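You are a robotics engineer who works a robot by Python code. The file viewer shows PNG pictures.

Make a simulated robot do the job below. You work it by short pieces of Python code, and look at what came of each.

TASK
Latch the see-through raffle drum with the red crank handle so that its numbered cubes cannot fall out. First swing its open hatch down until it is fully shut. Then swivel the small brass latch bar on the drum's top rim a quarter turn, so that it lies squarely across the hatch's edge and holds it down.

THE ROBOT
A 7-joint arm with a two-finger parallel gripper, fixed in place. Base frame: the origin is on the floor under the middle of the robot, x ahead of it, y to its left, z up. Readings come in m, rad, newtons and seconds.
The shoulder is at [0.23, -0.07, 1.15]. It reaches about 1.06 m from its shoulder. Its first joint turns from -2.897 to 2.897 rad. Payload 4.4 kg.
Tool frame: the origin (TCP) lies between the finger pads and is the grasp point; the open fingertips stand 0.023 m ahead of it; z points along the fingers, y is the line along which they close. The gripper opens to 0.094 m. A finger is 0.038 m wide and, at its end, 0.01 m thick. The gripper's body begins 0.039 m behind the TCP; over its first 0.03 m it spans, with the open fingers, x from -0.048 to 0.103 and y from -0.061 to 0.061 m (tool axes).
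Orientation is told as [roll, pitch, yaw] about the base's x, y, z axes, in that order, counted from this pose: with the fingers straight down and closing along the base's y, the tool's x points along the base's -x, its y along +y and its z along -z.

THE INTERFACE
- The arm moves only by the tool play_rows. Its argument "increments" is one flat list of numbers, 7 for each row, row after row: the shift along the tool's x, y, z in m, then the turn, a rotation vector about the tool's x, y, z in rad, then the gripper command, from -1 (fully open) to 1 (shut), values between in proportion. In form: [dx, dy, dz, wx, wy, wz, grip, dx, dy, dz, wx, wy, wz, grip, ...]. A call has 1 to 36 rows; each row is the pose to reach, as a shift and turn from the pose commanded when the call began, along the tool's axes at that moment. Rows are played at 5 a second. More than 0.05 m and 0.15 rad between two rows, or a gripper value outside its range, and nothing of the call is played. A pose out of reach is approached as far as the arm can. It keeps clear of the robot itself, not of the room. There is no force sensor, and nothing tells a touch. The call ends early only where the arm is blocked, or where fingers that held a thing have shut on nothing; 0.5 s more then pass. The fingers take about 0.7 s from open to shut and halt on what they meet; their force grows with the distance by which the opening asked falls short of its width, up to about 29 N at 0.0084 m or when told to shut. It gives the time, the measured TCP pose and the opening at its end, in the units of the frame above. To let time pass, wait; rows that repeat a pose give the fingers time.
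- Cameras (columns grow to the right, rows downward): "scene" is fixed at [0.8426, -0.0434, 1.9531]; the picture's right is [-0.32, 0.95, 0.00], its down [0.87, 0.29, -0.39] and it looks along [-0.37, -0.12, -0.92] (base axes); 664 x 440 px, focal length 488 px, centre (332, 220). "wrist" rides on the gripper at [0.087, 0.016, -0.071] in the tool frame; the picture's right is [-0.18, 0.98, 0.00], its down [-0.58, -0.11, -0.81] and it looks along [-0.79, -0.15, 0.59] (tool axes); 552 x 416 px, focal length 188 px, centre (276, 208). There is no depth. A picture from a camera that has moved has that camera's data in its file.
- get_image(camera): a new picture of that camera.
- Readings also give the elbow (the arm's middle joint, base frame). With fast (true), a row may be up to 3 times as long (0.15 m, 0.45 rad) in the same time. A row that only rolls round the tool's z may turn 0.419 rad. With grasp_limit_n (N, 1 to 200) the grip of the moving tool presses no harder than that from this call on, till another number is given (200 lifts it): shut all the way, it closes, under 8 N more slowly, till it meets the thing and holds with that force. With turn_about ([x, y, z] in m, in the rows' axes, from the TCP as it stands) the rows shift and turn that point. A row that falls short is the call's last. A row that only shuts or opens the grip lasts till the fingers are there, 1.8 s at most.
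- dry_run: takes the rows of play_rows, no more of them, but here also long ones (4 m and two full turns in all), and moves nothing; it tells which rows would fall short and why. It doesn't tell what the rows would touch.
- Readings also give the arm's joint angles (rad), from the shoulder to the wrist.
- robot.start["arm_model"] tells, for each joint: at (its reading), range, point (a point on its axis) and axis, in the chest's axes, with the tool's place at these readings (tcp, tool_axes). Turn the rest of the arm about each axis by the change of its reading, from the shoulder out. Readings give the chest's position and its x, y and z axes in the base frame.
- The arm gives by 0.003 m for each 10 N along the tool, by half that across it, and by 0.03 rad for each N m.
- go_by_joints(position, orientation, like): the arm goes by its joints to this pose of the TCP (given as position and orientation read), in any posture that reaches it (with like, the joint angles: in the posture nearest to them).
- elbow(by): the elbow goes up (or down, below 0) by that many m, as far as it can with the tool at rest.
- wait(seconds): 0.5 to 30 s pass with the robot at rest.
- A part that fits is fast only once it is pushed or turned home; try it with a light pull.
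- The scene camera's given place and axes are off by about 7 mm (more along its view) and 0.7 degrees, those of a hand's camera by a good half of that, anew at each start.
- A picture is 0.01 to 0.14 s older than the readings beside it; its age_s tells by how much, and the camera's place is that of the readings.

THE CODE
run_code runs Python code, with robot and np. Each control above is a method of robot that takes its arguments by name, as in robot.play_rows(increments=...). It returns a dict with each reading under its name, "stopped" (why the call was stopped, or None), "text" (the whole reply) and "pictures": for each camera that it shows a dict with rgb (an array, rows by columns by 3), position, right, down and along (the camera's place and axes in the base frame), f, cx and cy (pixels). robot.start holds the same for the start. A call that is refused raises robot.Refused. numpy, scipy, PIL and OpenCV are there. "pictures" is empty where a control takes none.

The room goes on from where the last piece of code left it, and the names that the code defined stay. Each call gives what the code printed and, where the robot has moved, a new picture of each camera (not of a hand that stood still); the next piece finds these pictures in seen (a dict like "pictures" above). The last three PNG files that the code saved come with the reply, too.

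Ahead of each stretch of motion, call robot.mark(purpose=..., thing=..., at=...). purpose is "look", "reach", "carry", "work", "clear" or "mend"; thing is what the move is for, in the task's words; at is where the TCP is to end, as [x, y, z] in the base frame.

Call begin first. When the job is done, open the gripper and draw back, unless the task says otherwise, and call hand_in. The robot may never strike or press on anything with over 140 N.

Request:
begin()

```text
The code runs in /workdir/runs/start0.
time: 0.0
position: [0.3708, -0.3091, 1.3768]
orientation: [0.0, 0.001, 0.001]
finger_gap: 0.0942
joint angles: [0.782, -0.394, -0.175, 2.161, -0.068, 1.368, -0.93]
elbow: [0.122, 0.0228, 1.5981]
chest position: [0.2314, -0.0007, 1.1497]
chest axes: [[1.0, 0.0, -0.0008], [0.0, 1.0, 0.0003], [0.0008, -0.0003, 1.0]]
at 0 s; pictures: scene, wrist
```

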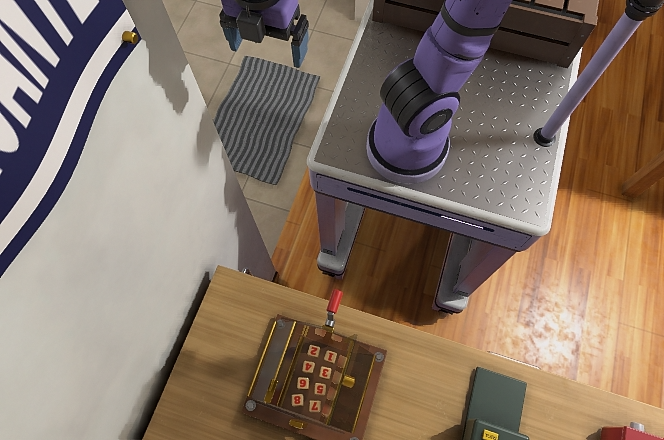

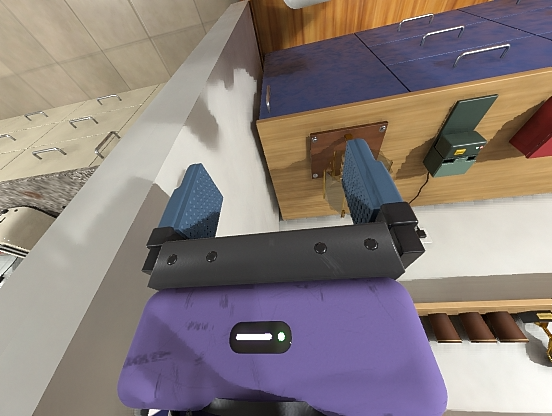

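```python
from PIL import Image
print(robot.start.keys())
print(robot.start['arm_model'])
for k,p in robot.start['pictures'].items():
    print(k,{a:b for a,b in p.items() if a!='rgb'})
def crop(p,box,s,name):
    im=Image.fromarray(p['rgb'] if isinstance(p,dict) else p).crop(box); im=im.resize((im.width*s,im.height*s),Image.BICUBIC); im.save(name)
P=robot.start['pictures']
crop(P['scene'],(230,275,400,440),6,'a.png')
crop(P['wrist'],(290,105,420,235),7,'b.png')
```

```text
dict_keys(['stopped', 'text', 'time', 'position', 'orientation', 'finger_gap', 'joint angles', 'elbow', 'chest position', 'chest axes', 'pictures', 'arm_model'])
{'at': [0.78191, -0.39375, -0.17523, 2.16159, -0.06824, 1.36921, -0.93009], 'range': [[-2.86234, 2.86234], [-1.46608, 2.05949], [-2.56563, 2.56563], [0.03491, 2.56563], [-2.86234, 2.86234], [-2.00713, 2.00713], [-3.00197, 3.00197]], 'point': [[-0.0008, -0.0697, -0.1595], [-0.0009, -0.0696, 0.0005], [-0.0391, -0.0317, 0.1297], [-0.1064, 0.0246, 0.4469], [-0.0262, -0.0877, 0.4614], [0.1386, -0.3086, 0.4052], [0.1386, -0.3086, 0.3352]], 'axis': [[0.0008, -0.0003, -1.0], [0.7046, 0.7096, 0.0003], [-0.273, 0.2707, 0.9232], [0.808, 0.5854, 0.0673], [0.5857, -0.7855, -0.1998], [0.8017, 0.5977, 0.0005], [0.0007, 0.0, -1.0]], 'slides': [False, False, False, False, False, False, False], 'tcp': [0.1387, -0.3086, 0.2282], 'tool_axes': [[-1.0, 0.0, -0.0007], [0.0, 1.0, 0.0], [0.0007, 0.0, -1.0]]}
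scene {'position': array([ 0.8426, -0.0434,  1.9531]), 'right': array([-0.3161,  0.9487,  0.    ]), 'down': array([ 0.8747,  0.2915, -0.3871]), 'along': array([-0.3673, -0.1224, -0.922 ]), 'f': 488.4, 'cx': 332.0, 'cy': 220.0, 'age_s': 0.076}
wrist {'position': array([ 0.2858, -0.2923,  1.4493]), 'right': array([1.841e-01, 9.829e-01, 9.000e-04]), 'down': array([ 0.5822, -0.1098,  0.8056]), 'along': array([ 0.792 , -0.1478, -0.5924]), 'f': 187.9, 'cx': 276.0, 'cy': 208.0, 'age_s': 0.09}
at 0 s; pictures: a.png, b.png
```

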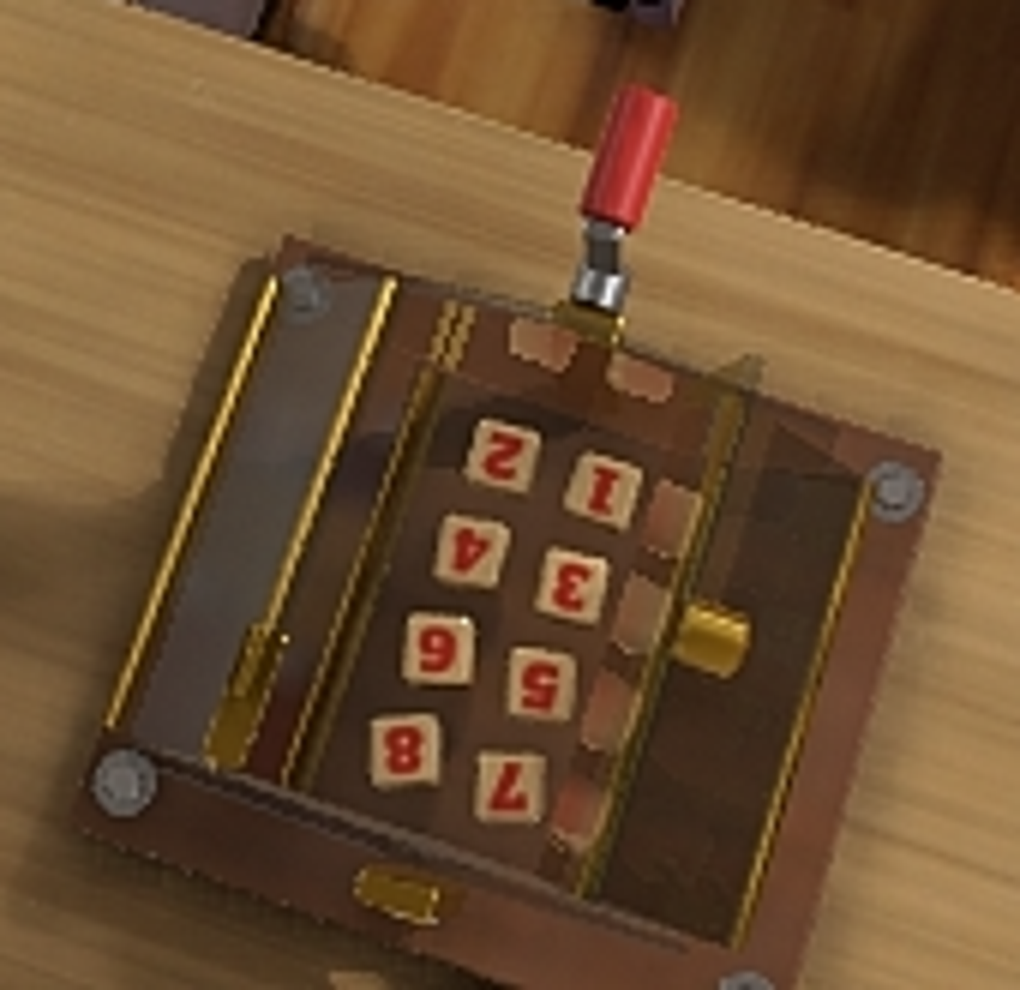

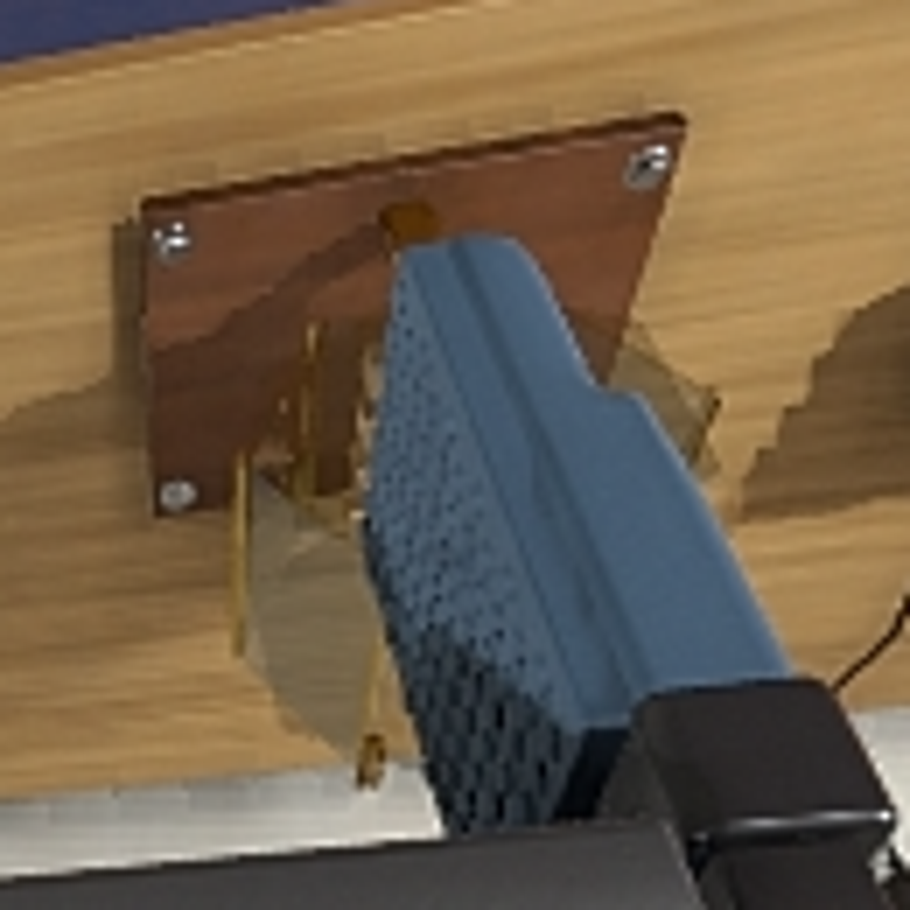

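```python
def ray(p,u,v):
    d=p['along']+p['right']*(u-p['cx'])/p['f']+p['down']*(v-p['cy'])/p['f']
    return np.array(p['position']),d/np.linalg.norm(d)
def tri(*obs):
    A=np.zeros((3,3));b=np.zeros(3);rs=[]
    for p,u,v in obs:
        o,d=ray(p,u,v);M=np.eye(3)-np.outer(d,d);A+=M;b+=M@o;rs.append((o,M))
    x=np.linalg.solve(A,b)
    return x.round(4),[round(float(np.linalg.norm(M@(x-o))),4) for o,M in rs]
def proj(p,x):
    d=np.array(x)-p['position'];z=d@p['along']
    return np.array([p['cx']+p['f']*(d@p['right'])/z,p['cy']+p['f']*(d@p['down'])/z]).T
def atz(p,u,v,z):
    o,d=ray(p,u,v);return (o+d*(z-o[2])/d[2]).round(4)
S0,W0=P['scene'],P['wrist']
sc=lambda x,y:(S0,230+x/6,275+y/6)
wc=lambda x,y:(W0,290+x/7,105+y/7)
for a,b in [((303,296),(172,238)),((895,490),(650,165)),((125,783),(178,494)),((275,279),(241,453)),((110,725),(238,655)),((228,765),(368,787))]:
    print(tri(sc(*a),wc(*b)))
ims=[robot.get_image(camera='scene')['pictures']['scene']['rgb'].astype(float) for i in range(6)]
avg=np.mean(ims,0)
crop(np.clip(255*(avg/255)**0.7,0,255).astype(np.uint8),(230,275,400,440),7,'a.png')
crop(W0,(0,0,552,416),2,'b.png')
crop(S0,(0,0,664,440),2,'c.png')
```

```text
(array([ 0.6859, -0.2236,  0.8684]), [0.0075, 0.0075])
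(array([0.6864, 0.0013, 0.8698]), [0.0098, 0.0098])
(array([ 0.8624, -0.2232,  0.8685]), [0.0081, 0.0081])
(array([ 0.7038, -0.2112,  1.0078]), [0.0069, 0.0069])
(array([ 0.8459, -0.2102,  1.0093]), [0.0069, 0.0069])
(array([ 0.8456, -0.1613,  1.0986]), [0.0078, 0.0078])
at 0 s; pictures: a.png, b.png, c.png
```

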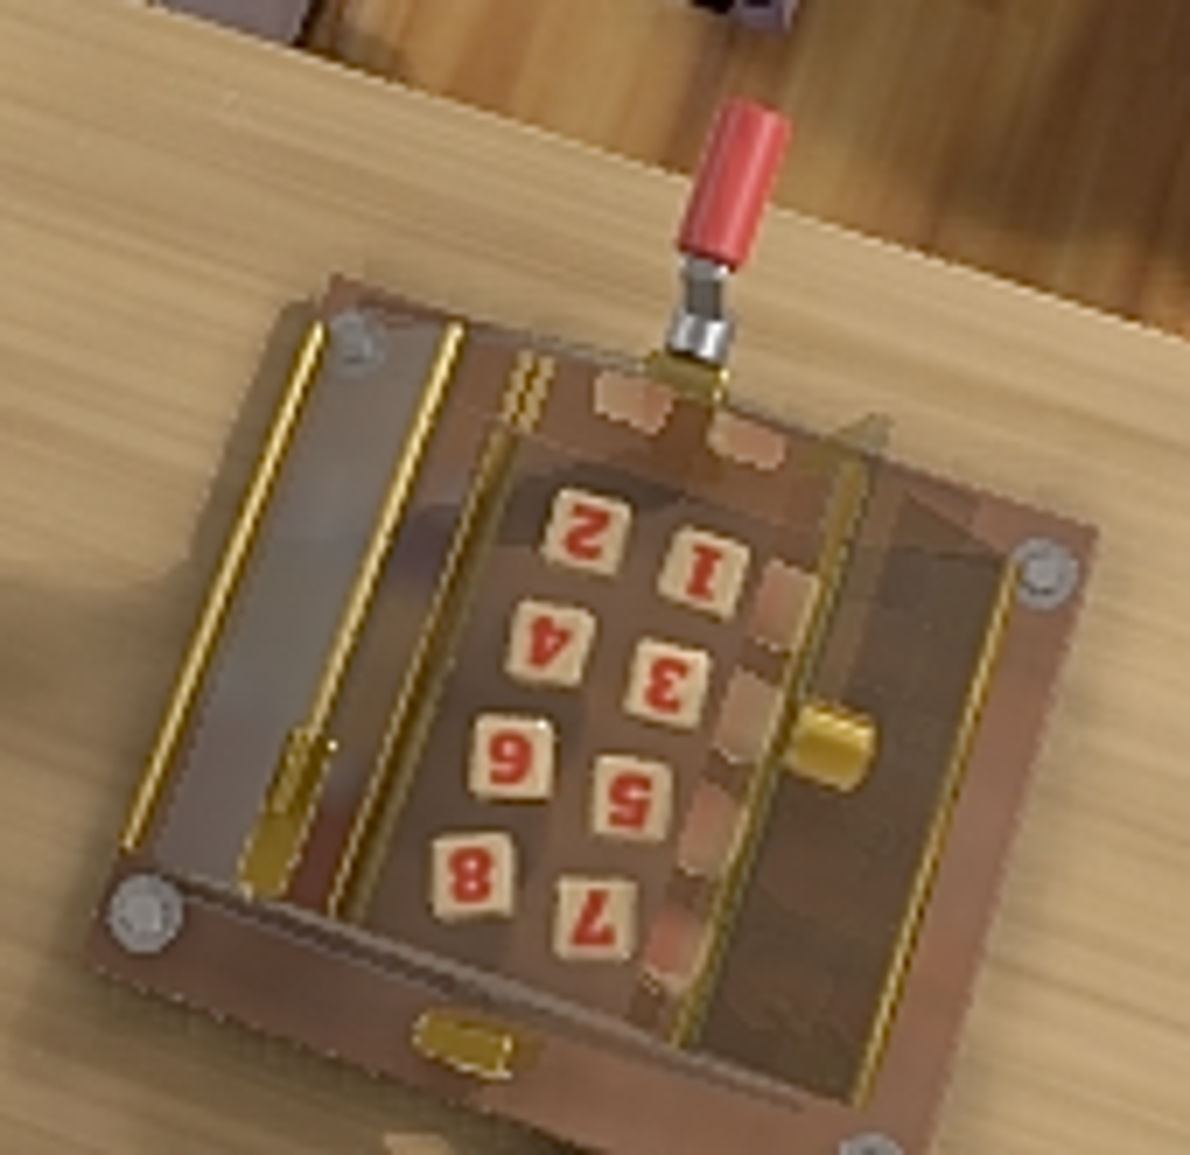

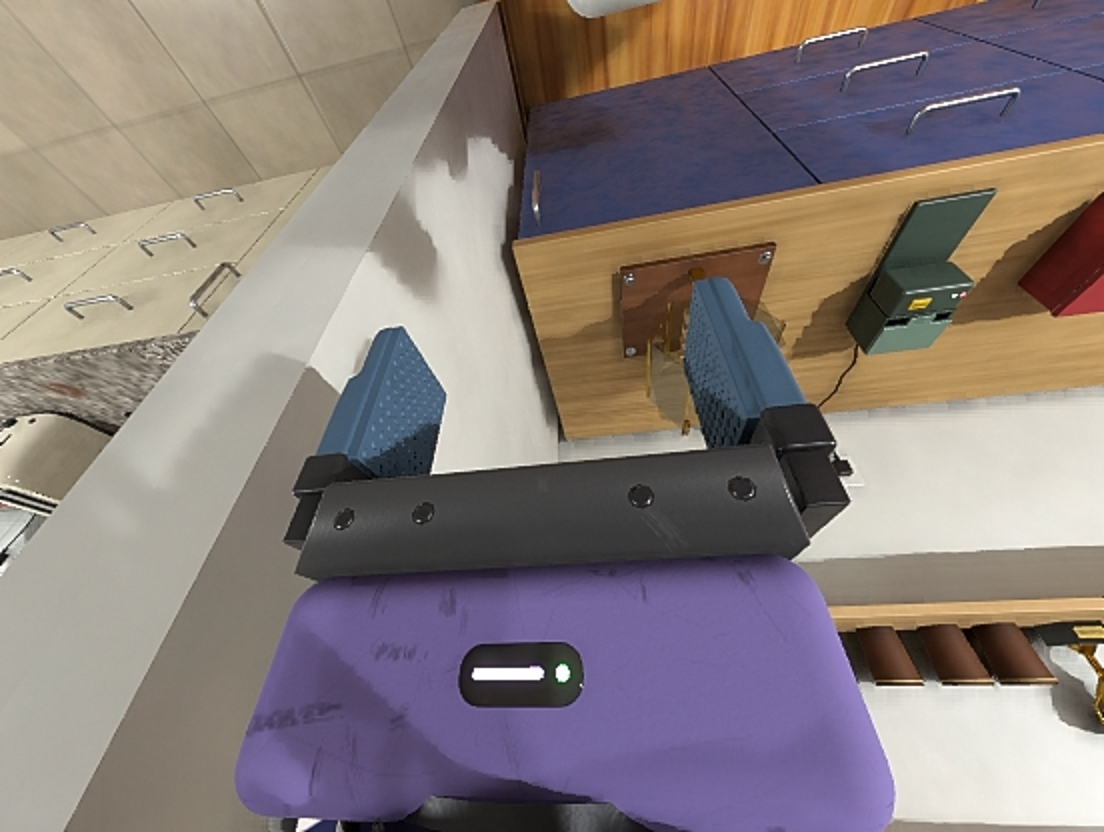

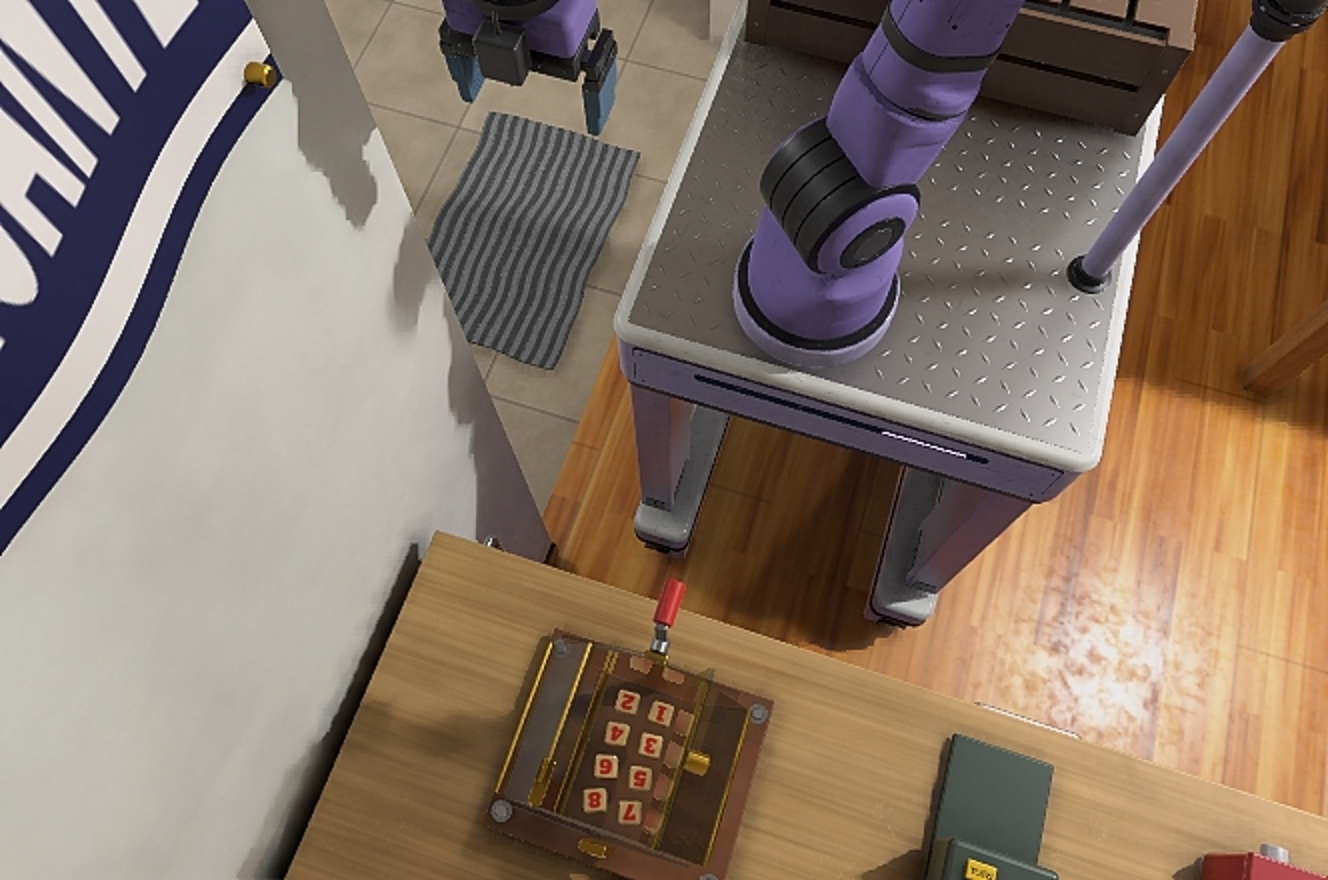

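```python
from scipy.spatial.transform import Rotation as Ro, Slerp
print('counter corner',tri((S0,218,266),(W0,257,121)))
for nm,(x,y),z in [('hatch top near',(755,355),1.19),('hatch far',(590,890),1.19),('knob base',(680,630),1.17),('knob tip',(748,648),1.17),('hinge near',(735,395),1.095),('hinge far',(585,895),1.095),('rim near',(390,282),1.095),('latch near',(268,628),1.1),('latch far',(228,765),1.1),('side near',(868,485),1.008),('side far',(738,945),1.008)]:
    print(nm,atz(*sc(x,y),z))
R0=np.diag([-1.,1,-1])
def Rof(rpy): return Ro.from_euler('xyz',rpy).as_matrix()@R0
def rpyof(R): return Ro.from_matrix(R@R0.T).as_euler('xyz')
cmd={'p':np.array(robot.start['position']),'R':Rof(robot.start['orientation']),'g':-1.0}
def rows_of(poses):
    out=[]
    for p,R,g in poses:
        out+=list(cmd['R'].T@(np.array(p)-cmd['p']))+list(Ro.from_matrix(cmd['R'].T@R).as_rotvec())+[float(g)]
    return [float(v) for v in out]
def seg(a,b,n=None,vs=0.04,ws=0.12,ease=True):
    pa,Ra,ga=a;pb,Rb,gb=b;pa=np.array(pa);pb=np.array(pb)
    rv=Ro.from_matrix(Ra.T@Rb).as_rotvec()
    if n is None: n=int(np.ceil(max(np.linalg.norm(pb-pa)/vs,np.linalg.norm(rv)/ws,0.6)*(1.5 if ease else 1)))
    out=[]
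    for i in range(1,n+1):
        t=i/n;s=t*t*(3-2*t) if ease else t
        out.append((pa+(pb-pa)*s,Ra@Ro.from_rotvec(rv*s).as_matrix(),ga+(gb-ga)*t))
    return out
def cur(): return (cmd['p'].copy(),cmd['R'].copy(),cmd['g'])
def play(poses,**kw):
    r=robot.play_rows(increments=rows_of(poses),**kw)
    cmd['p'],cmd['R'],cmd['g']=np.array(poses[-1][0]),poses[-1][1],poses[-1][2]
    print(r['text']); print('cmd',cmd['p'].round(4),rpyof(cmd['R']).round(3))
    return r
def dry(poses): print(robot.dry_run(increments=rows_of(poses))['text'])
gof=lambda w:1-2*w/0.094
dry(seg(cur(),([0.68,-0.10,1.30],Rof([0,0,0.2]),-1)))
```

```text
counter corner (array([ 0.5992, -0.4117,  0.8469]), [0.0031, 0.0031])
hatch top near [ 0.7082 -0.0494  1.19  ]
hatch far [ 0.8421 -0.0492  1.19  ]
knob base [ 0.7768 -0.0471  1.17  ]
knob tip [ 0.7755 -0.0293  1.17  ]
hinge near [ 0.7042 -0.0522  1.095 ]
hinge far [ 0.8436 -0.0508  1.095 ]
rim near [ 0.7051 -0.1575  1.095 ]
latch near [ 0.8066 -0.1561  1.1   ]
latch far [ 0.8434 -0.1536  1.1   ]
side near [ 0.7034 -0.0053  1.008 ]
side far [ 0.8423 -0.0042  1.008 ]
every row is in reach
at 0 s; pictures: scene, wrist
```

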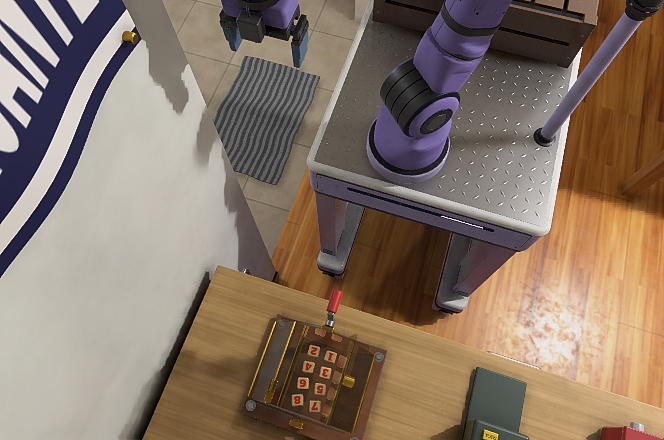

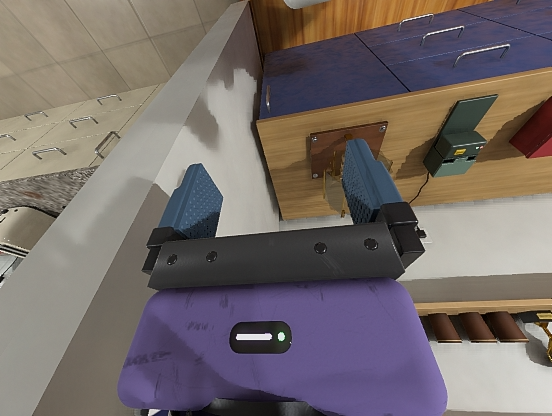

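```python
tgt=[0.68,-0.085,1.28]
robot.mark(purpose="reach",thing="the drum's open hatch",at=tgt)
r=play(seg(cur(),(tgt,Rof([0,0,0.15]),-1),vs=0.045))
W1=robot.get_image(camera='wrist')['pictures']['wrist'];S1=robot.get_image(camera='scene')['pictures']['scene']
crop(W1,(190,60,390,260),5,'a.png')
```

```text
time: 3.8
position: [0.6791, -0.0863, 1.2814]
orientation: [-0.001, -0.003, 0.147]
finger_gap: 0.0942
joint angles: [0.436, 0.045, 0.414, 2.012, -0.021, 1.084, -0.161]
elbow: [0.2907, -0.0807, 1.6126]
joints allow a turn about the tool's z of: [3.142, -2.793]
chest position: [0.2318, -0.0006, 1.1497]
chest axes: [[1.0, 0.0, -0.0011], [0.0, 1.0, 0.0003], [0.0011, -0.0003, 1.0]]
cmd [ 0.68  -0.085  1.28 ] [0.   0.   0.15]
at 4 s; pictures: scene, wrist, a.png
```

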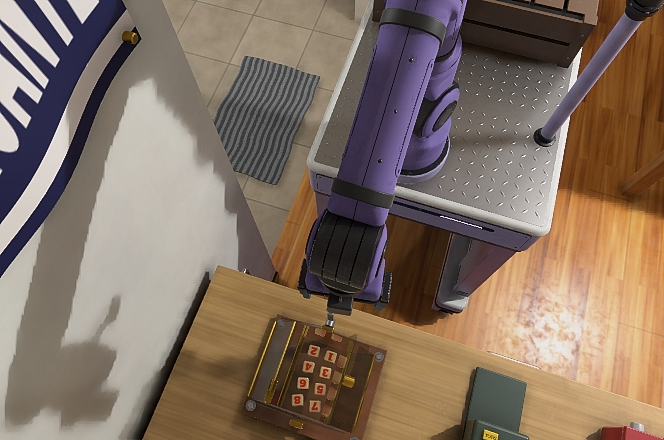

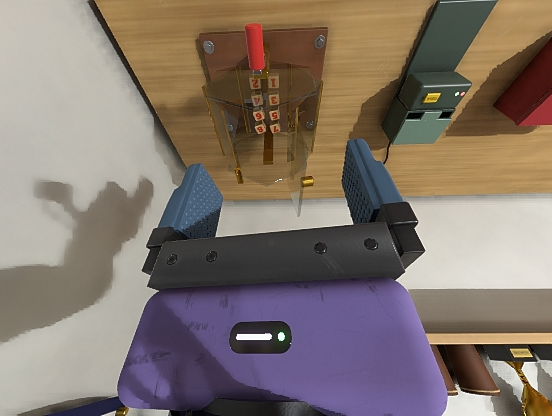

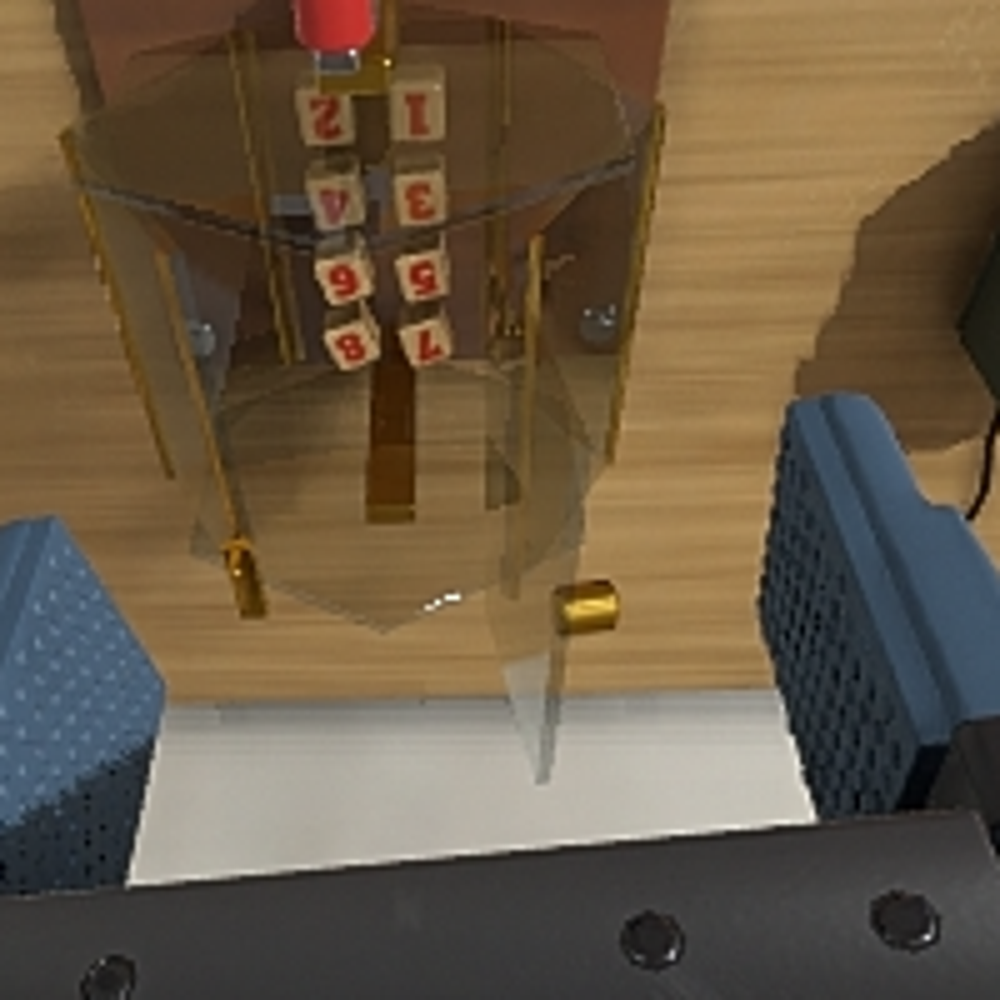

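```python
def avgpic(cam,n=6):
    ps=[robot.get_image(camera=cam)['pictures'][cam] for i in range(n)]
    p=dict(ps[-1]);p['rgb']=np.mean([q['rgb'].astype(float) for q in ps],0).round().astype(np.uint8);return p
def cropg(p,box,s,name,g=0.75):
    a=(255*(p['rgb']/255.)**g).astype(np.uint8);crop(a,box,s,name)
W1=avgpic('wrist');S1=avgpic('scene')
cropg(W1,(190,15,340,145),8,'a.png')
cropg(W1,(215,140,325,225),11,'b.png')
cropg(S1,(255,360,305,415),18,'c.png')
print({a:b for a,b in W1.items() if a!='rgb'})
```

```text
{'position': array([ 0.5908, -0.0824,  1.3518]), 'right': array([ 3.820e-02,  9.993e-01, -2.000e-04]), 'down': array([ 0.5895, -0.0224,  0.8075]), 'along': array([ 0.8069, -0.031 , -0.5899]), 'f': 187.9, 'cx': 276.0, 'cy': 208.0, 'age_s': 0.084}
at 4 s; pictures: a.png, b.png, c.png
```

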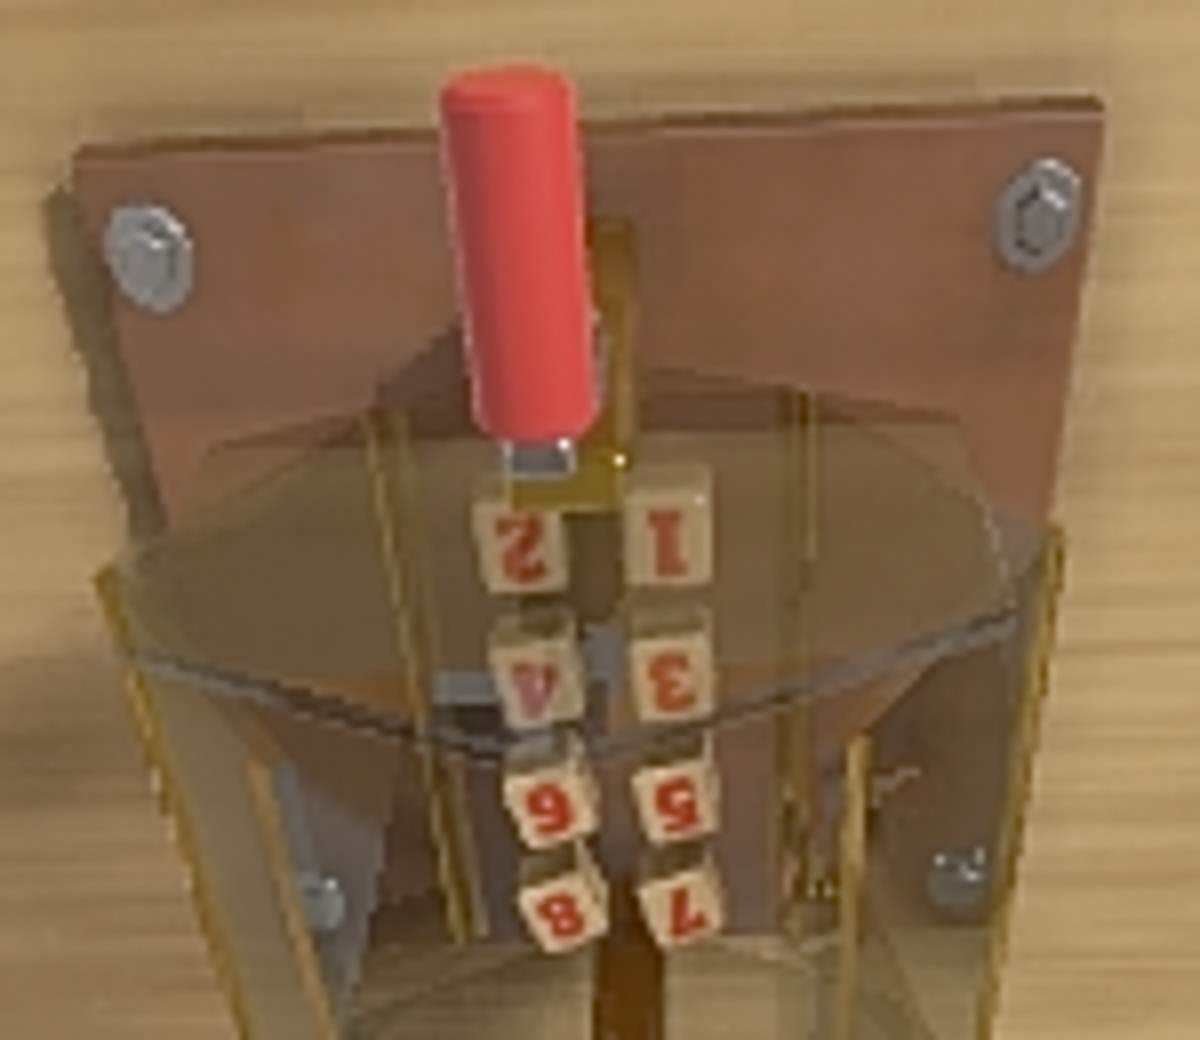

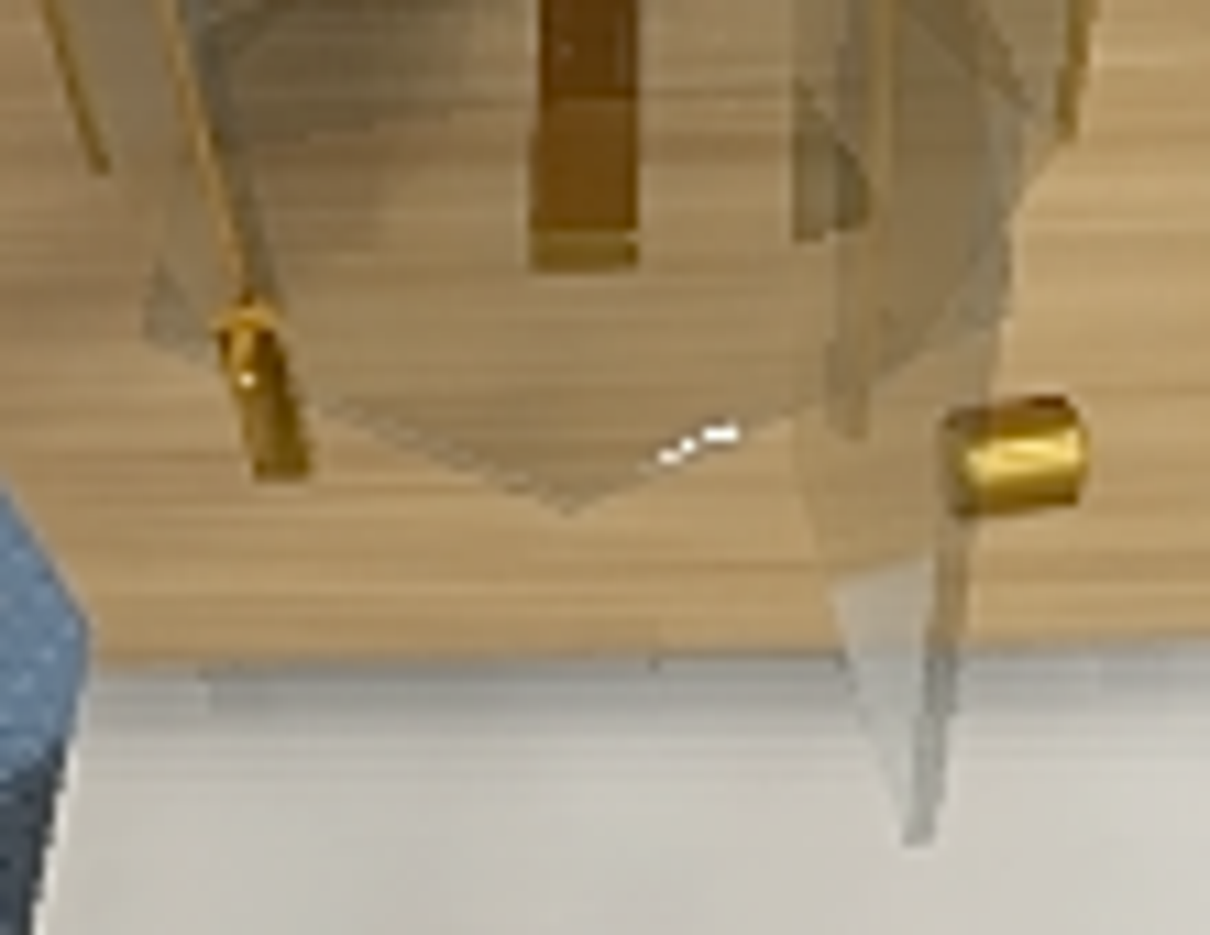

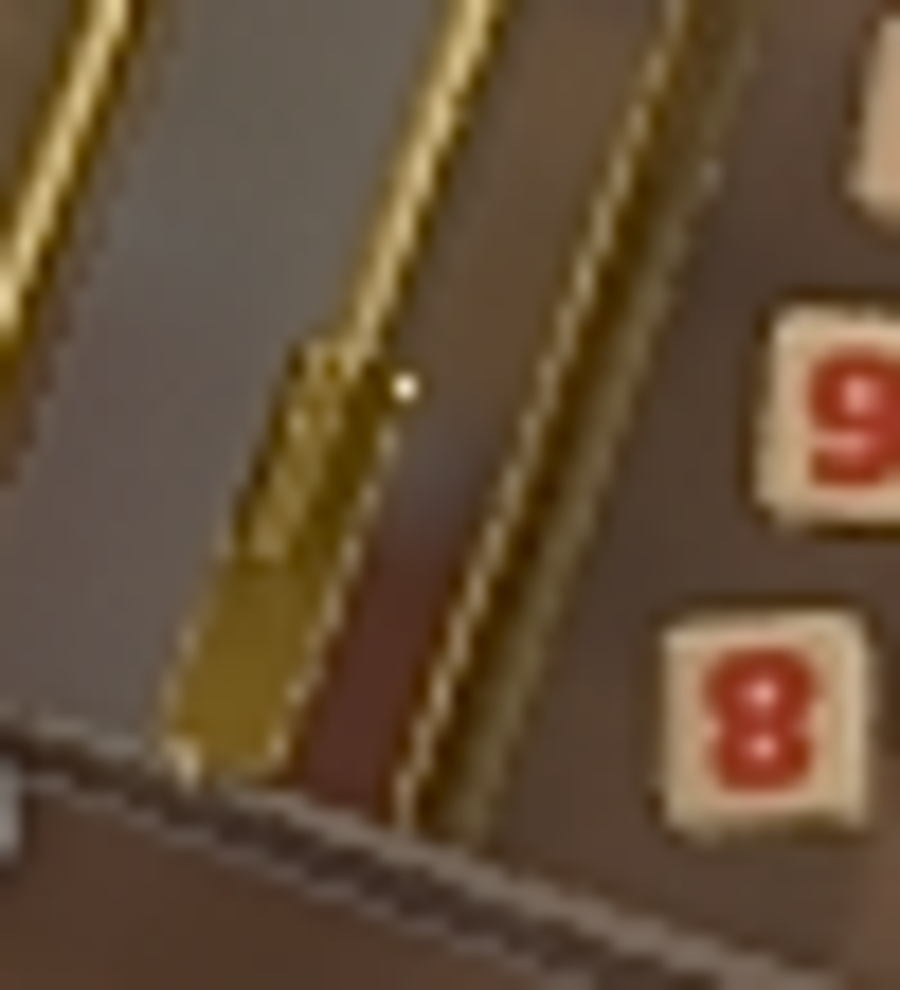

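```python
cropg(W1,(140,125,440,295),4,'a.png')
cropg(S0,(210,0,320,80),10,'b.png')
cropg(S1,(315,320,385,440),9,'c.png')
```

```text
at 4 s; pictures: a.png, b.png, c.png
```

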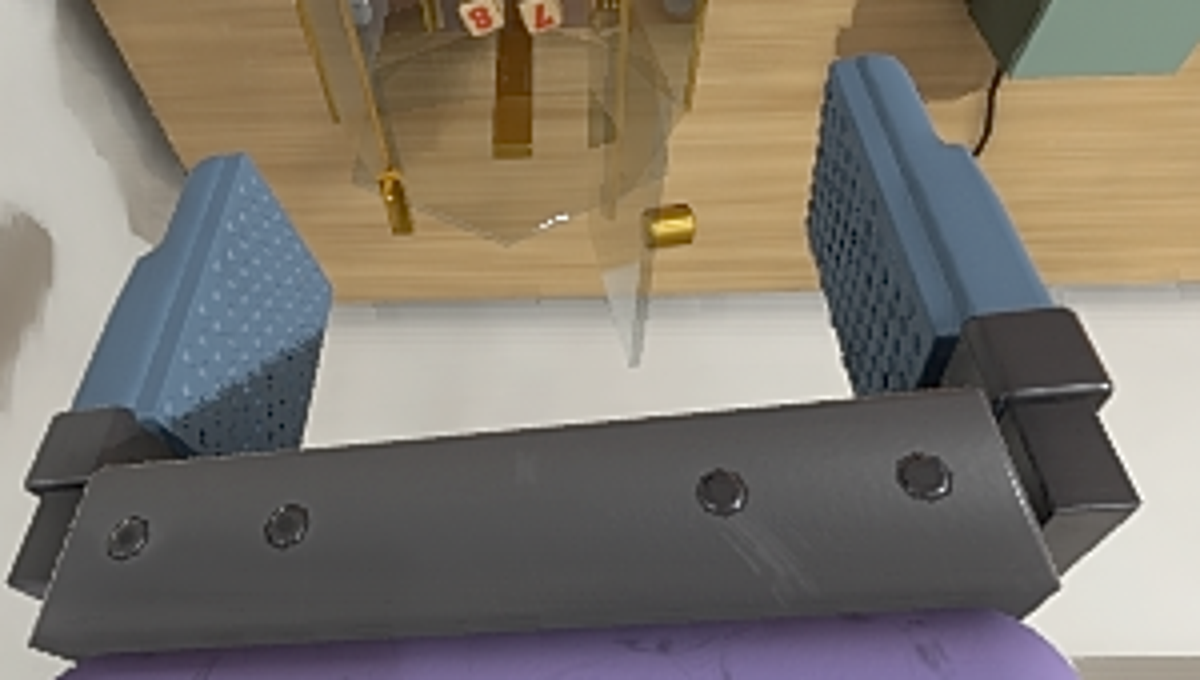

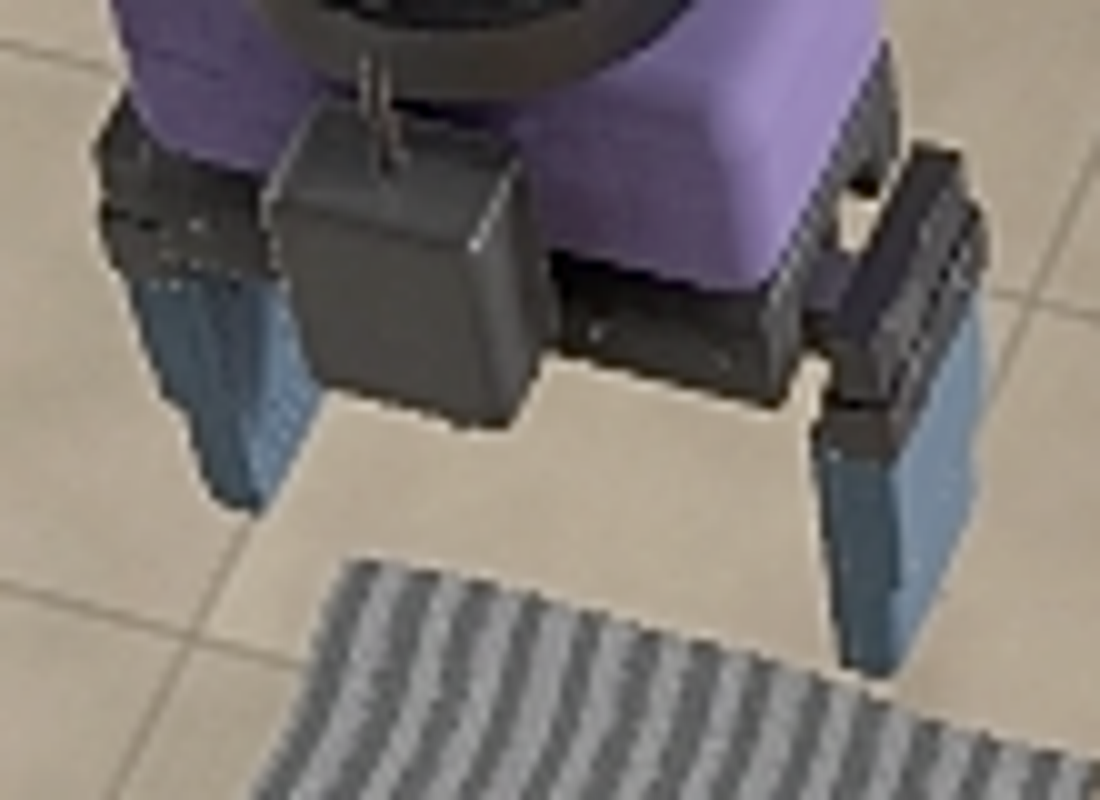

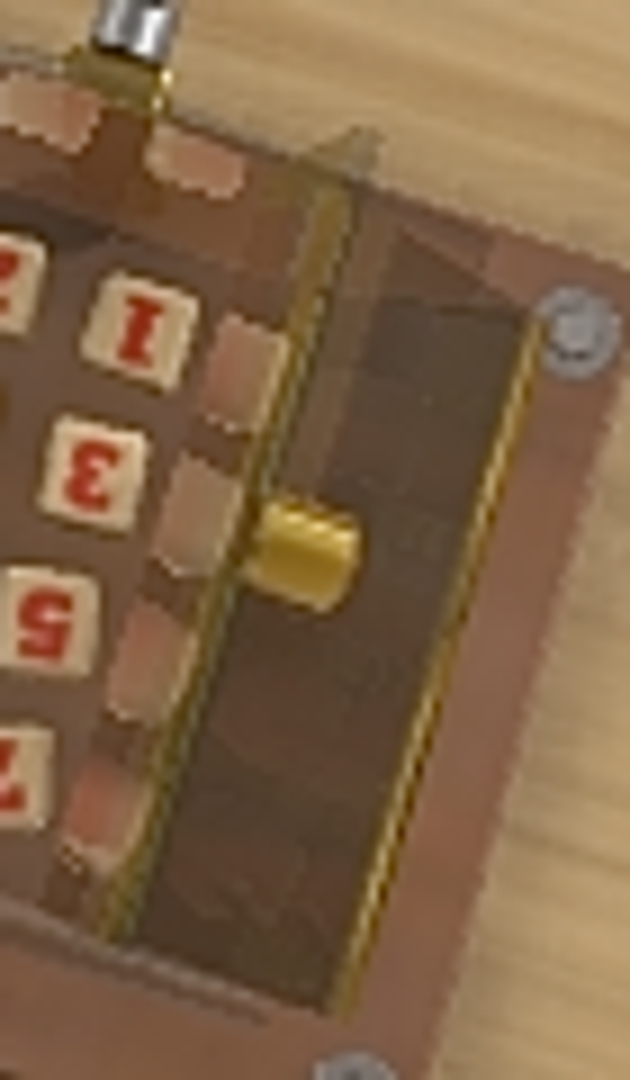

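```python
from scipy.optimize import least_squares
views={'S':(S0,None),'W0':(W0,(np.array(robot.start['position']),Rof(robot.start['orientation']))),'W1':(W1,(np.array(r['position']),Rof(r['orientation'])))}
s6=lambda x,y:('S',230+x/6,275+y/6)
w7=lambda x,y:('W0',290+x/7,105+y/7)
a8=lambda x,y:('W1',190+x/8,15+y/8)
b11=lambda x,y:('W1',215+x/11,140+y/11)
OB={'scNL':[s6(303,296),w7(172,238),a8(148,257)],'scNR':[s6(895,490),w7(650,165),a8(1040,215)],'scFL':[s6(125,783),w7(178,494),a8(315,900)],
'plNL':[s6(284,233),w7(140,211),a8(74,160)],'plNR':[s6(943,453),w7(686,125),a8(1105,108)],
'c2':[s6(503,457),a8(520,550)],'c1':[s6(603,490),a8(668,543)],'c4':[s6(472,552),a8(537,688)],'c3':[s6(572,587),a8(672,683)],
'c6':[s6(439,650),a8(548,808)],'c5':[s6(540,685),a8(677,803)],'c8':[s6(405,750),a8(562,915)],'c7':[s6(510,788),a8(683,910)],
'LN':[s6(275,279),w7(241,453),a8(105,572)],'LF':[s6(110,725),w7(238,655),b11(100,172)],'RN':[s6(868,485),a8(1055,530)],'RF':[s6(738,945),b11(1065,140)],
'rimN':[s6(390,280),a8(257,765)],'hingeN':[s6(732,395),a8(858,738)],'hingeF':[s6(585,895),b11(850,438)],'knob':[s6(713,640),b11(1015,457)],
'latchF':[s6(224,767),w7(368,787),b11(283,478)],'post':[s6(398,895),b11(585,252)],'corner':[('S',218,266),('W0',257,121)]}
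toolpts=[([0.019,-0.047,0.023],(140+243/4,125+153/4)),([-0.019,-0.047,0.023],(140+333/4,125+292/4)),([0.019,0.047,0.023],(140+832/4,125+60/4)),([-0.019,0.047,0.023],(140+806/4,125+220/4))]
p0=np.array(robot.start['position'])
scenepts=[(p0+[0.019,-0.047,-0.023],(235.8,51.8)),(p0+[0.019,0.047,-0.023],(294.3,66.8))]
def corr(p,e):
    C=np.array([p['right'],p['down'],p['along']]).T
    C2=C@Ro.from_rotvec(e[3:]).as_matrix()
    q=dict(p);q['position']=p['position']+C@e[:3];q['right'],q['down'],q['along']=C2.T;return q
def BA():
    global E,X
    names=list(OB)
    x0=np.concatenate([np.zeros(12)]+[tri(*[(views[v][0],u,w) for v,u,w in OB[n]])[0] for n in names])
    def res(x):
        cams={k:corr(v[0],x[:6] if k[0]=='S' else x[6:12]) for k,v in views.items()}
        o=[x[:3]/np.array([.005,.005,.009]),x[3:6]/0.009,x[6:9]/0.003,x[9:12]/0.005]
        for i,n in enumerate(names):
            for v,u,w in OB[n]: o.append((proj(cams[v],x[12+3*i:15+3*i])-[u,w])/0.5)
        tp,tR=views['W1'][1]
        for q,uv in toolpts:o.append((proj(cams['W1'],tp+tR@q)-uv)/1.5)
        for q,uv in scenepts:o.append((proj(cams['S'],q)-uv)/1.2)
        return np.concatenate(o)
    s=least_squares(res,x0,loss='soft_l1')
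    E=s.x[:12];X={n:s.x[12+3*i:15+3*i] for i,n in enumerate(names)}
    print(E.round(4),'cost',s.cost,len(s.fun));print(s.fun[-12:].round(1))
    for n in names:print(n,X[n].round(4))
BA()
cS=lambda p:corr(p,E[:6]);cW=lambda p:corr(p,E[6:])
def atx(p,u,v,x):
    o,d=ray(p,u,v);return (o+d*(x-o[0])/d[0]).round(4)
print('hatch top far',atx(cW(W1),*b11(918,845)[1:],X['hingeF'][0]-0.002))
print('peak far',atx(cW(W1),*b11(570,517)[1:],X['hingeF'][0]+0.004))
print('knob base/tip',atx(cW(W1),*b11(952,466)[1:],X['knob'][0]),atx(cW(W1),*b11(1078,450)[1:],X['knob'][0]))
```

```text
[-0.0026  0.0004 -0.0076 -0.0122 -0.006   0.011  -0.0005  0.0012 -0.0068
  0.0003  0.0025  0.0003] cost 15.742534980974947 136
[ 0.1 -0.5  0.4  0.1 -0.3 -0.3  0.   2.3  0.5 -0.3 -1.  -0.6]
scNL [ 0.6994 -0.2266  0.8524]
scNR [0.6993 0.0045 0.8542]
scFL [ 0.8794 -0.2264  0.8536]
plNL [ 0.68   -0.2407  0.8522]
plNR [0.6806 0.0177 0.8516]
c2 [ 0.7407 -0.1292  0.9355]
c1 [ 0.7405 -0.0928  0.9354]
c4 [ 0.7733 -0.1289  0.9358]
c3 [ 0.7737 -0.0931  0.9352]
c6 [ 0.8063 -0.1294  0.9349]
c5 [ 0.8064 -0.0934  0.9346]
c8 [ 0.8392 -0.1293  0.9348]
c7 [ 0.8396 -0.0928  0.9337]
LN [ 0.7177 -0.2122  0.9985]
LF [ 0.861  -0.2126  1.0019]
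RN [ 0.7191 -0.0096  0.9955]
RF [ 0.8607 -0.0104  1.0018]
rimN [ 0.7181 -0.1646  1.0852]
hingeN [ 0.7183 -0.0574  1.0832]
hingeF [ 0.8605 -0.0579  1.0862]
knob [ 0.7908 -0.0433  1.1593]
latchF [ 0.8599 -0.1629  1.0934]
post [ 0.8788 -0.1113  1.0109]
corner [ 0.6102 -0.4225  0.8238]
hatch top far [ 0.8585 -0.0536  1.1774]
peak far [ 0.8645 -0.1109  1.1004]
knob base/tip [ 0.7908 -0.0518  1.1607] [ 0.7908 -0.0345  1.1583]
at 4 s; pictures: none, as the robot has not moved
```

```python
def Rt(tilt,yaw=90): return Ro.from_euler('x',tilt,degrees=True).as_matrix()@Rof([0,0,np.radians(yaw)])
def bez(a,ctrl,b,n):
    pts=[np.array(a[0])]+[np.array(c) for c in ctrl]+[np.array(b[0])]
    rv=Ro.from_matrix(a[1].T@b[1]).as_rotvec();out=[]
    for i in range(1,n+1):
        t=i/n;s=t*t*(3-2*t);q=list(pts)
        while len(q)>1:q=[q[j]*(1-s)+q[j+1]*s for j in range(len(q)-1)]
        out.append((q[0],a[1]@Ro.from_rotvec(rv*s).as_matrix(),a[2]+(b[2]-a[2])*t))
    return out
def boxpts(x,y,z,n=7): return np.array(np.meshgrid(np.linspace(*x,n),np.linspace(*y,n),np.linspace(*z,n))).reshape(3,-1).T
def grip_pts(g):
    w=(1-g)/2*0.094/2
    return np.vstack([boxpts((-.019,.019),(w,w+.014),(-.04,.023)),boxpts((-.019,.019),(-w-.014,-w),(-.04,.023)),boxpts((-.05,.105),(-.065,.065),(-.16,-.039),12)])
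from scipy.spatial import cKDTree
hatchT=cKDTree(np.vstack([boxpts((.715,.865),(-.06,-.05),(1.08,1.182),20),boxpts((.78,.80),(-.05,-.033),(1.15,1.17),5)]))
Rg=Rt(-72)
tip=np.array([0.7905,-0.0445,1.160])
pg=tip-Rg[:,2]*0.023-Rg[:,0]*0.005
pre=pg-Rg[:,2]*0.035
path=bez(cur(),[[0.76,0.03,1.26]],(pre,Rg,gof(0.042)),22)
print(pg,pre,[round(hatchT.query(p+grip_pts(g)@R.T)[0].min(),3) for p,R,g in path])
H=np.array([0.79,-0.060,1.087])
def arc(p,R,H,angs,g):
    return [(H+Ro.from_euler('x',a,degrees=True).apply(p-H),Ro.from_euler('x',a,degrees=True).as_matrix()@R,g) for a in angs]
dry(path+[(pg,Rg,0)]+arc(pg,Rg,H,np.linspace(8,93,12),1))
```

```text
[ 0.7905     -0.02108062  1.16235211] [0.7905     0.01220636 1.1731677 ] [np.float64(0.079), np.float64(0.078), np.float64(0.076), np.float64(0.073), np.float64(0.072), np.float64(0.071), np.float64(0.065), np.float64(0.06), np.float64(0.054), np.float64(0.049), np.float64(0.046), np.float64(0.042), np.float64(0.04), np.float64(0.036), np.float64(0.033), np.float64(0.031), np.float64(0.029), np.float64(0.027), np.float64(0.026), np.float64(0.025), np.float64(0.025), np.float64(0.024)]
every row is in reach
at 4 s; pictures: scene, wrist
```

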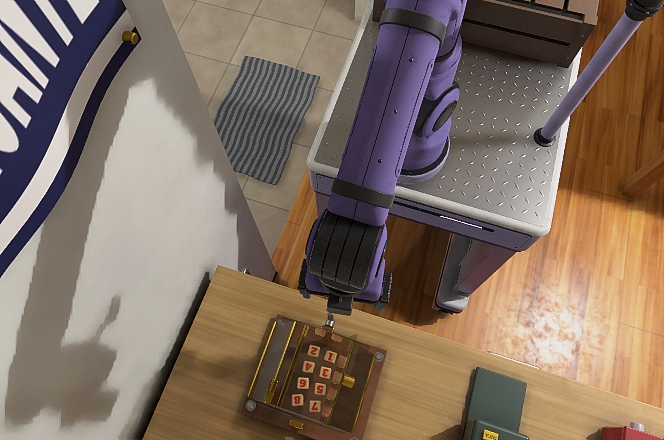

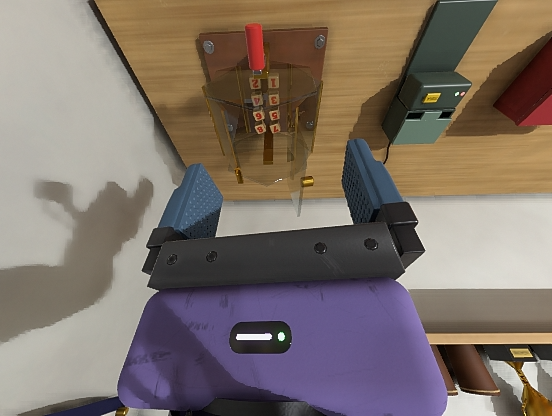

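```python
robot.mark(purpose="reach",thing="the hatch's brass knob",at=[float(v) for v in pre])
r2=play(path)
W2=avgpic('wrist');S2=avgpic('scene')
cropg(W2,(150,40,410,250),4,'a.png')
cropg(S2,(240,290,440,440),6,'b.png')
for n in ['knob','hingeN','hingeF','rimN','latchF','RN','RF']:print(n,(proj(cW(W2),X[n])-[150,40])*4)
```

```text
time: 9.0
position: [0.7897, 0.0117, 1.1745]
orientation: [0.008, 1.262, 1.578]
finger_gap: 0.0412
joint angles: [-0.105, 0.654, 0.433, 1.789, -1.19, 1.801, -0.569]
elbow: [0.5404, -0.0194, 1.497]
joints allow a turn about the tool's z of: [3.665, -2.443]
chest position: [0.2314, 0.001, 1.1494]
chest axes: [[1.0, 0.0, -0.0015], [0.0, 1.0, 0.0], [0.0015, 0.0, 1.0]]
cmd [0.7905 0.0122 1.1732] [-0.     1.257  1.571]
knob [501.09017788 406.67411818]
hingeN [792.07392025 494.37538775]
hingeF [319.98346748 553.82523987]
rimN [735.08797141 210.37862821]
latchF [319.37773091 274.30857244]
RN [769.46341368 728.08949035]
RF [402.34619105 757.89971086]
at 9 s; pictures: scene, wrist, a.png, b.png
```

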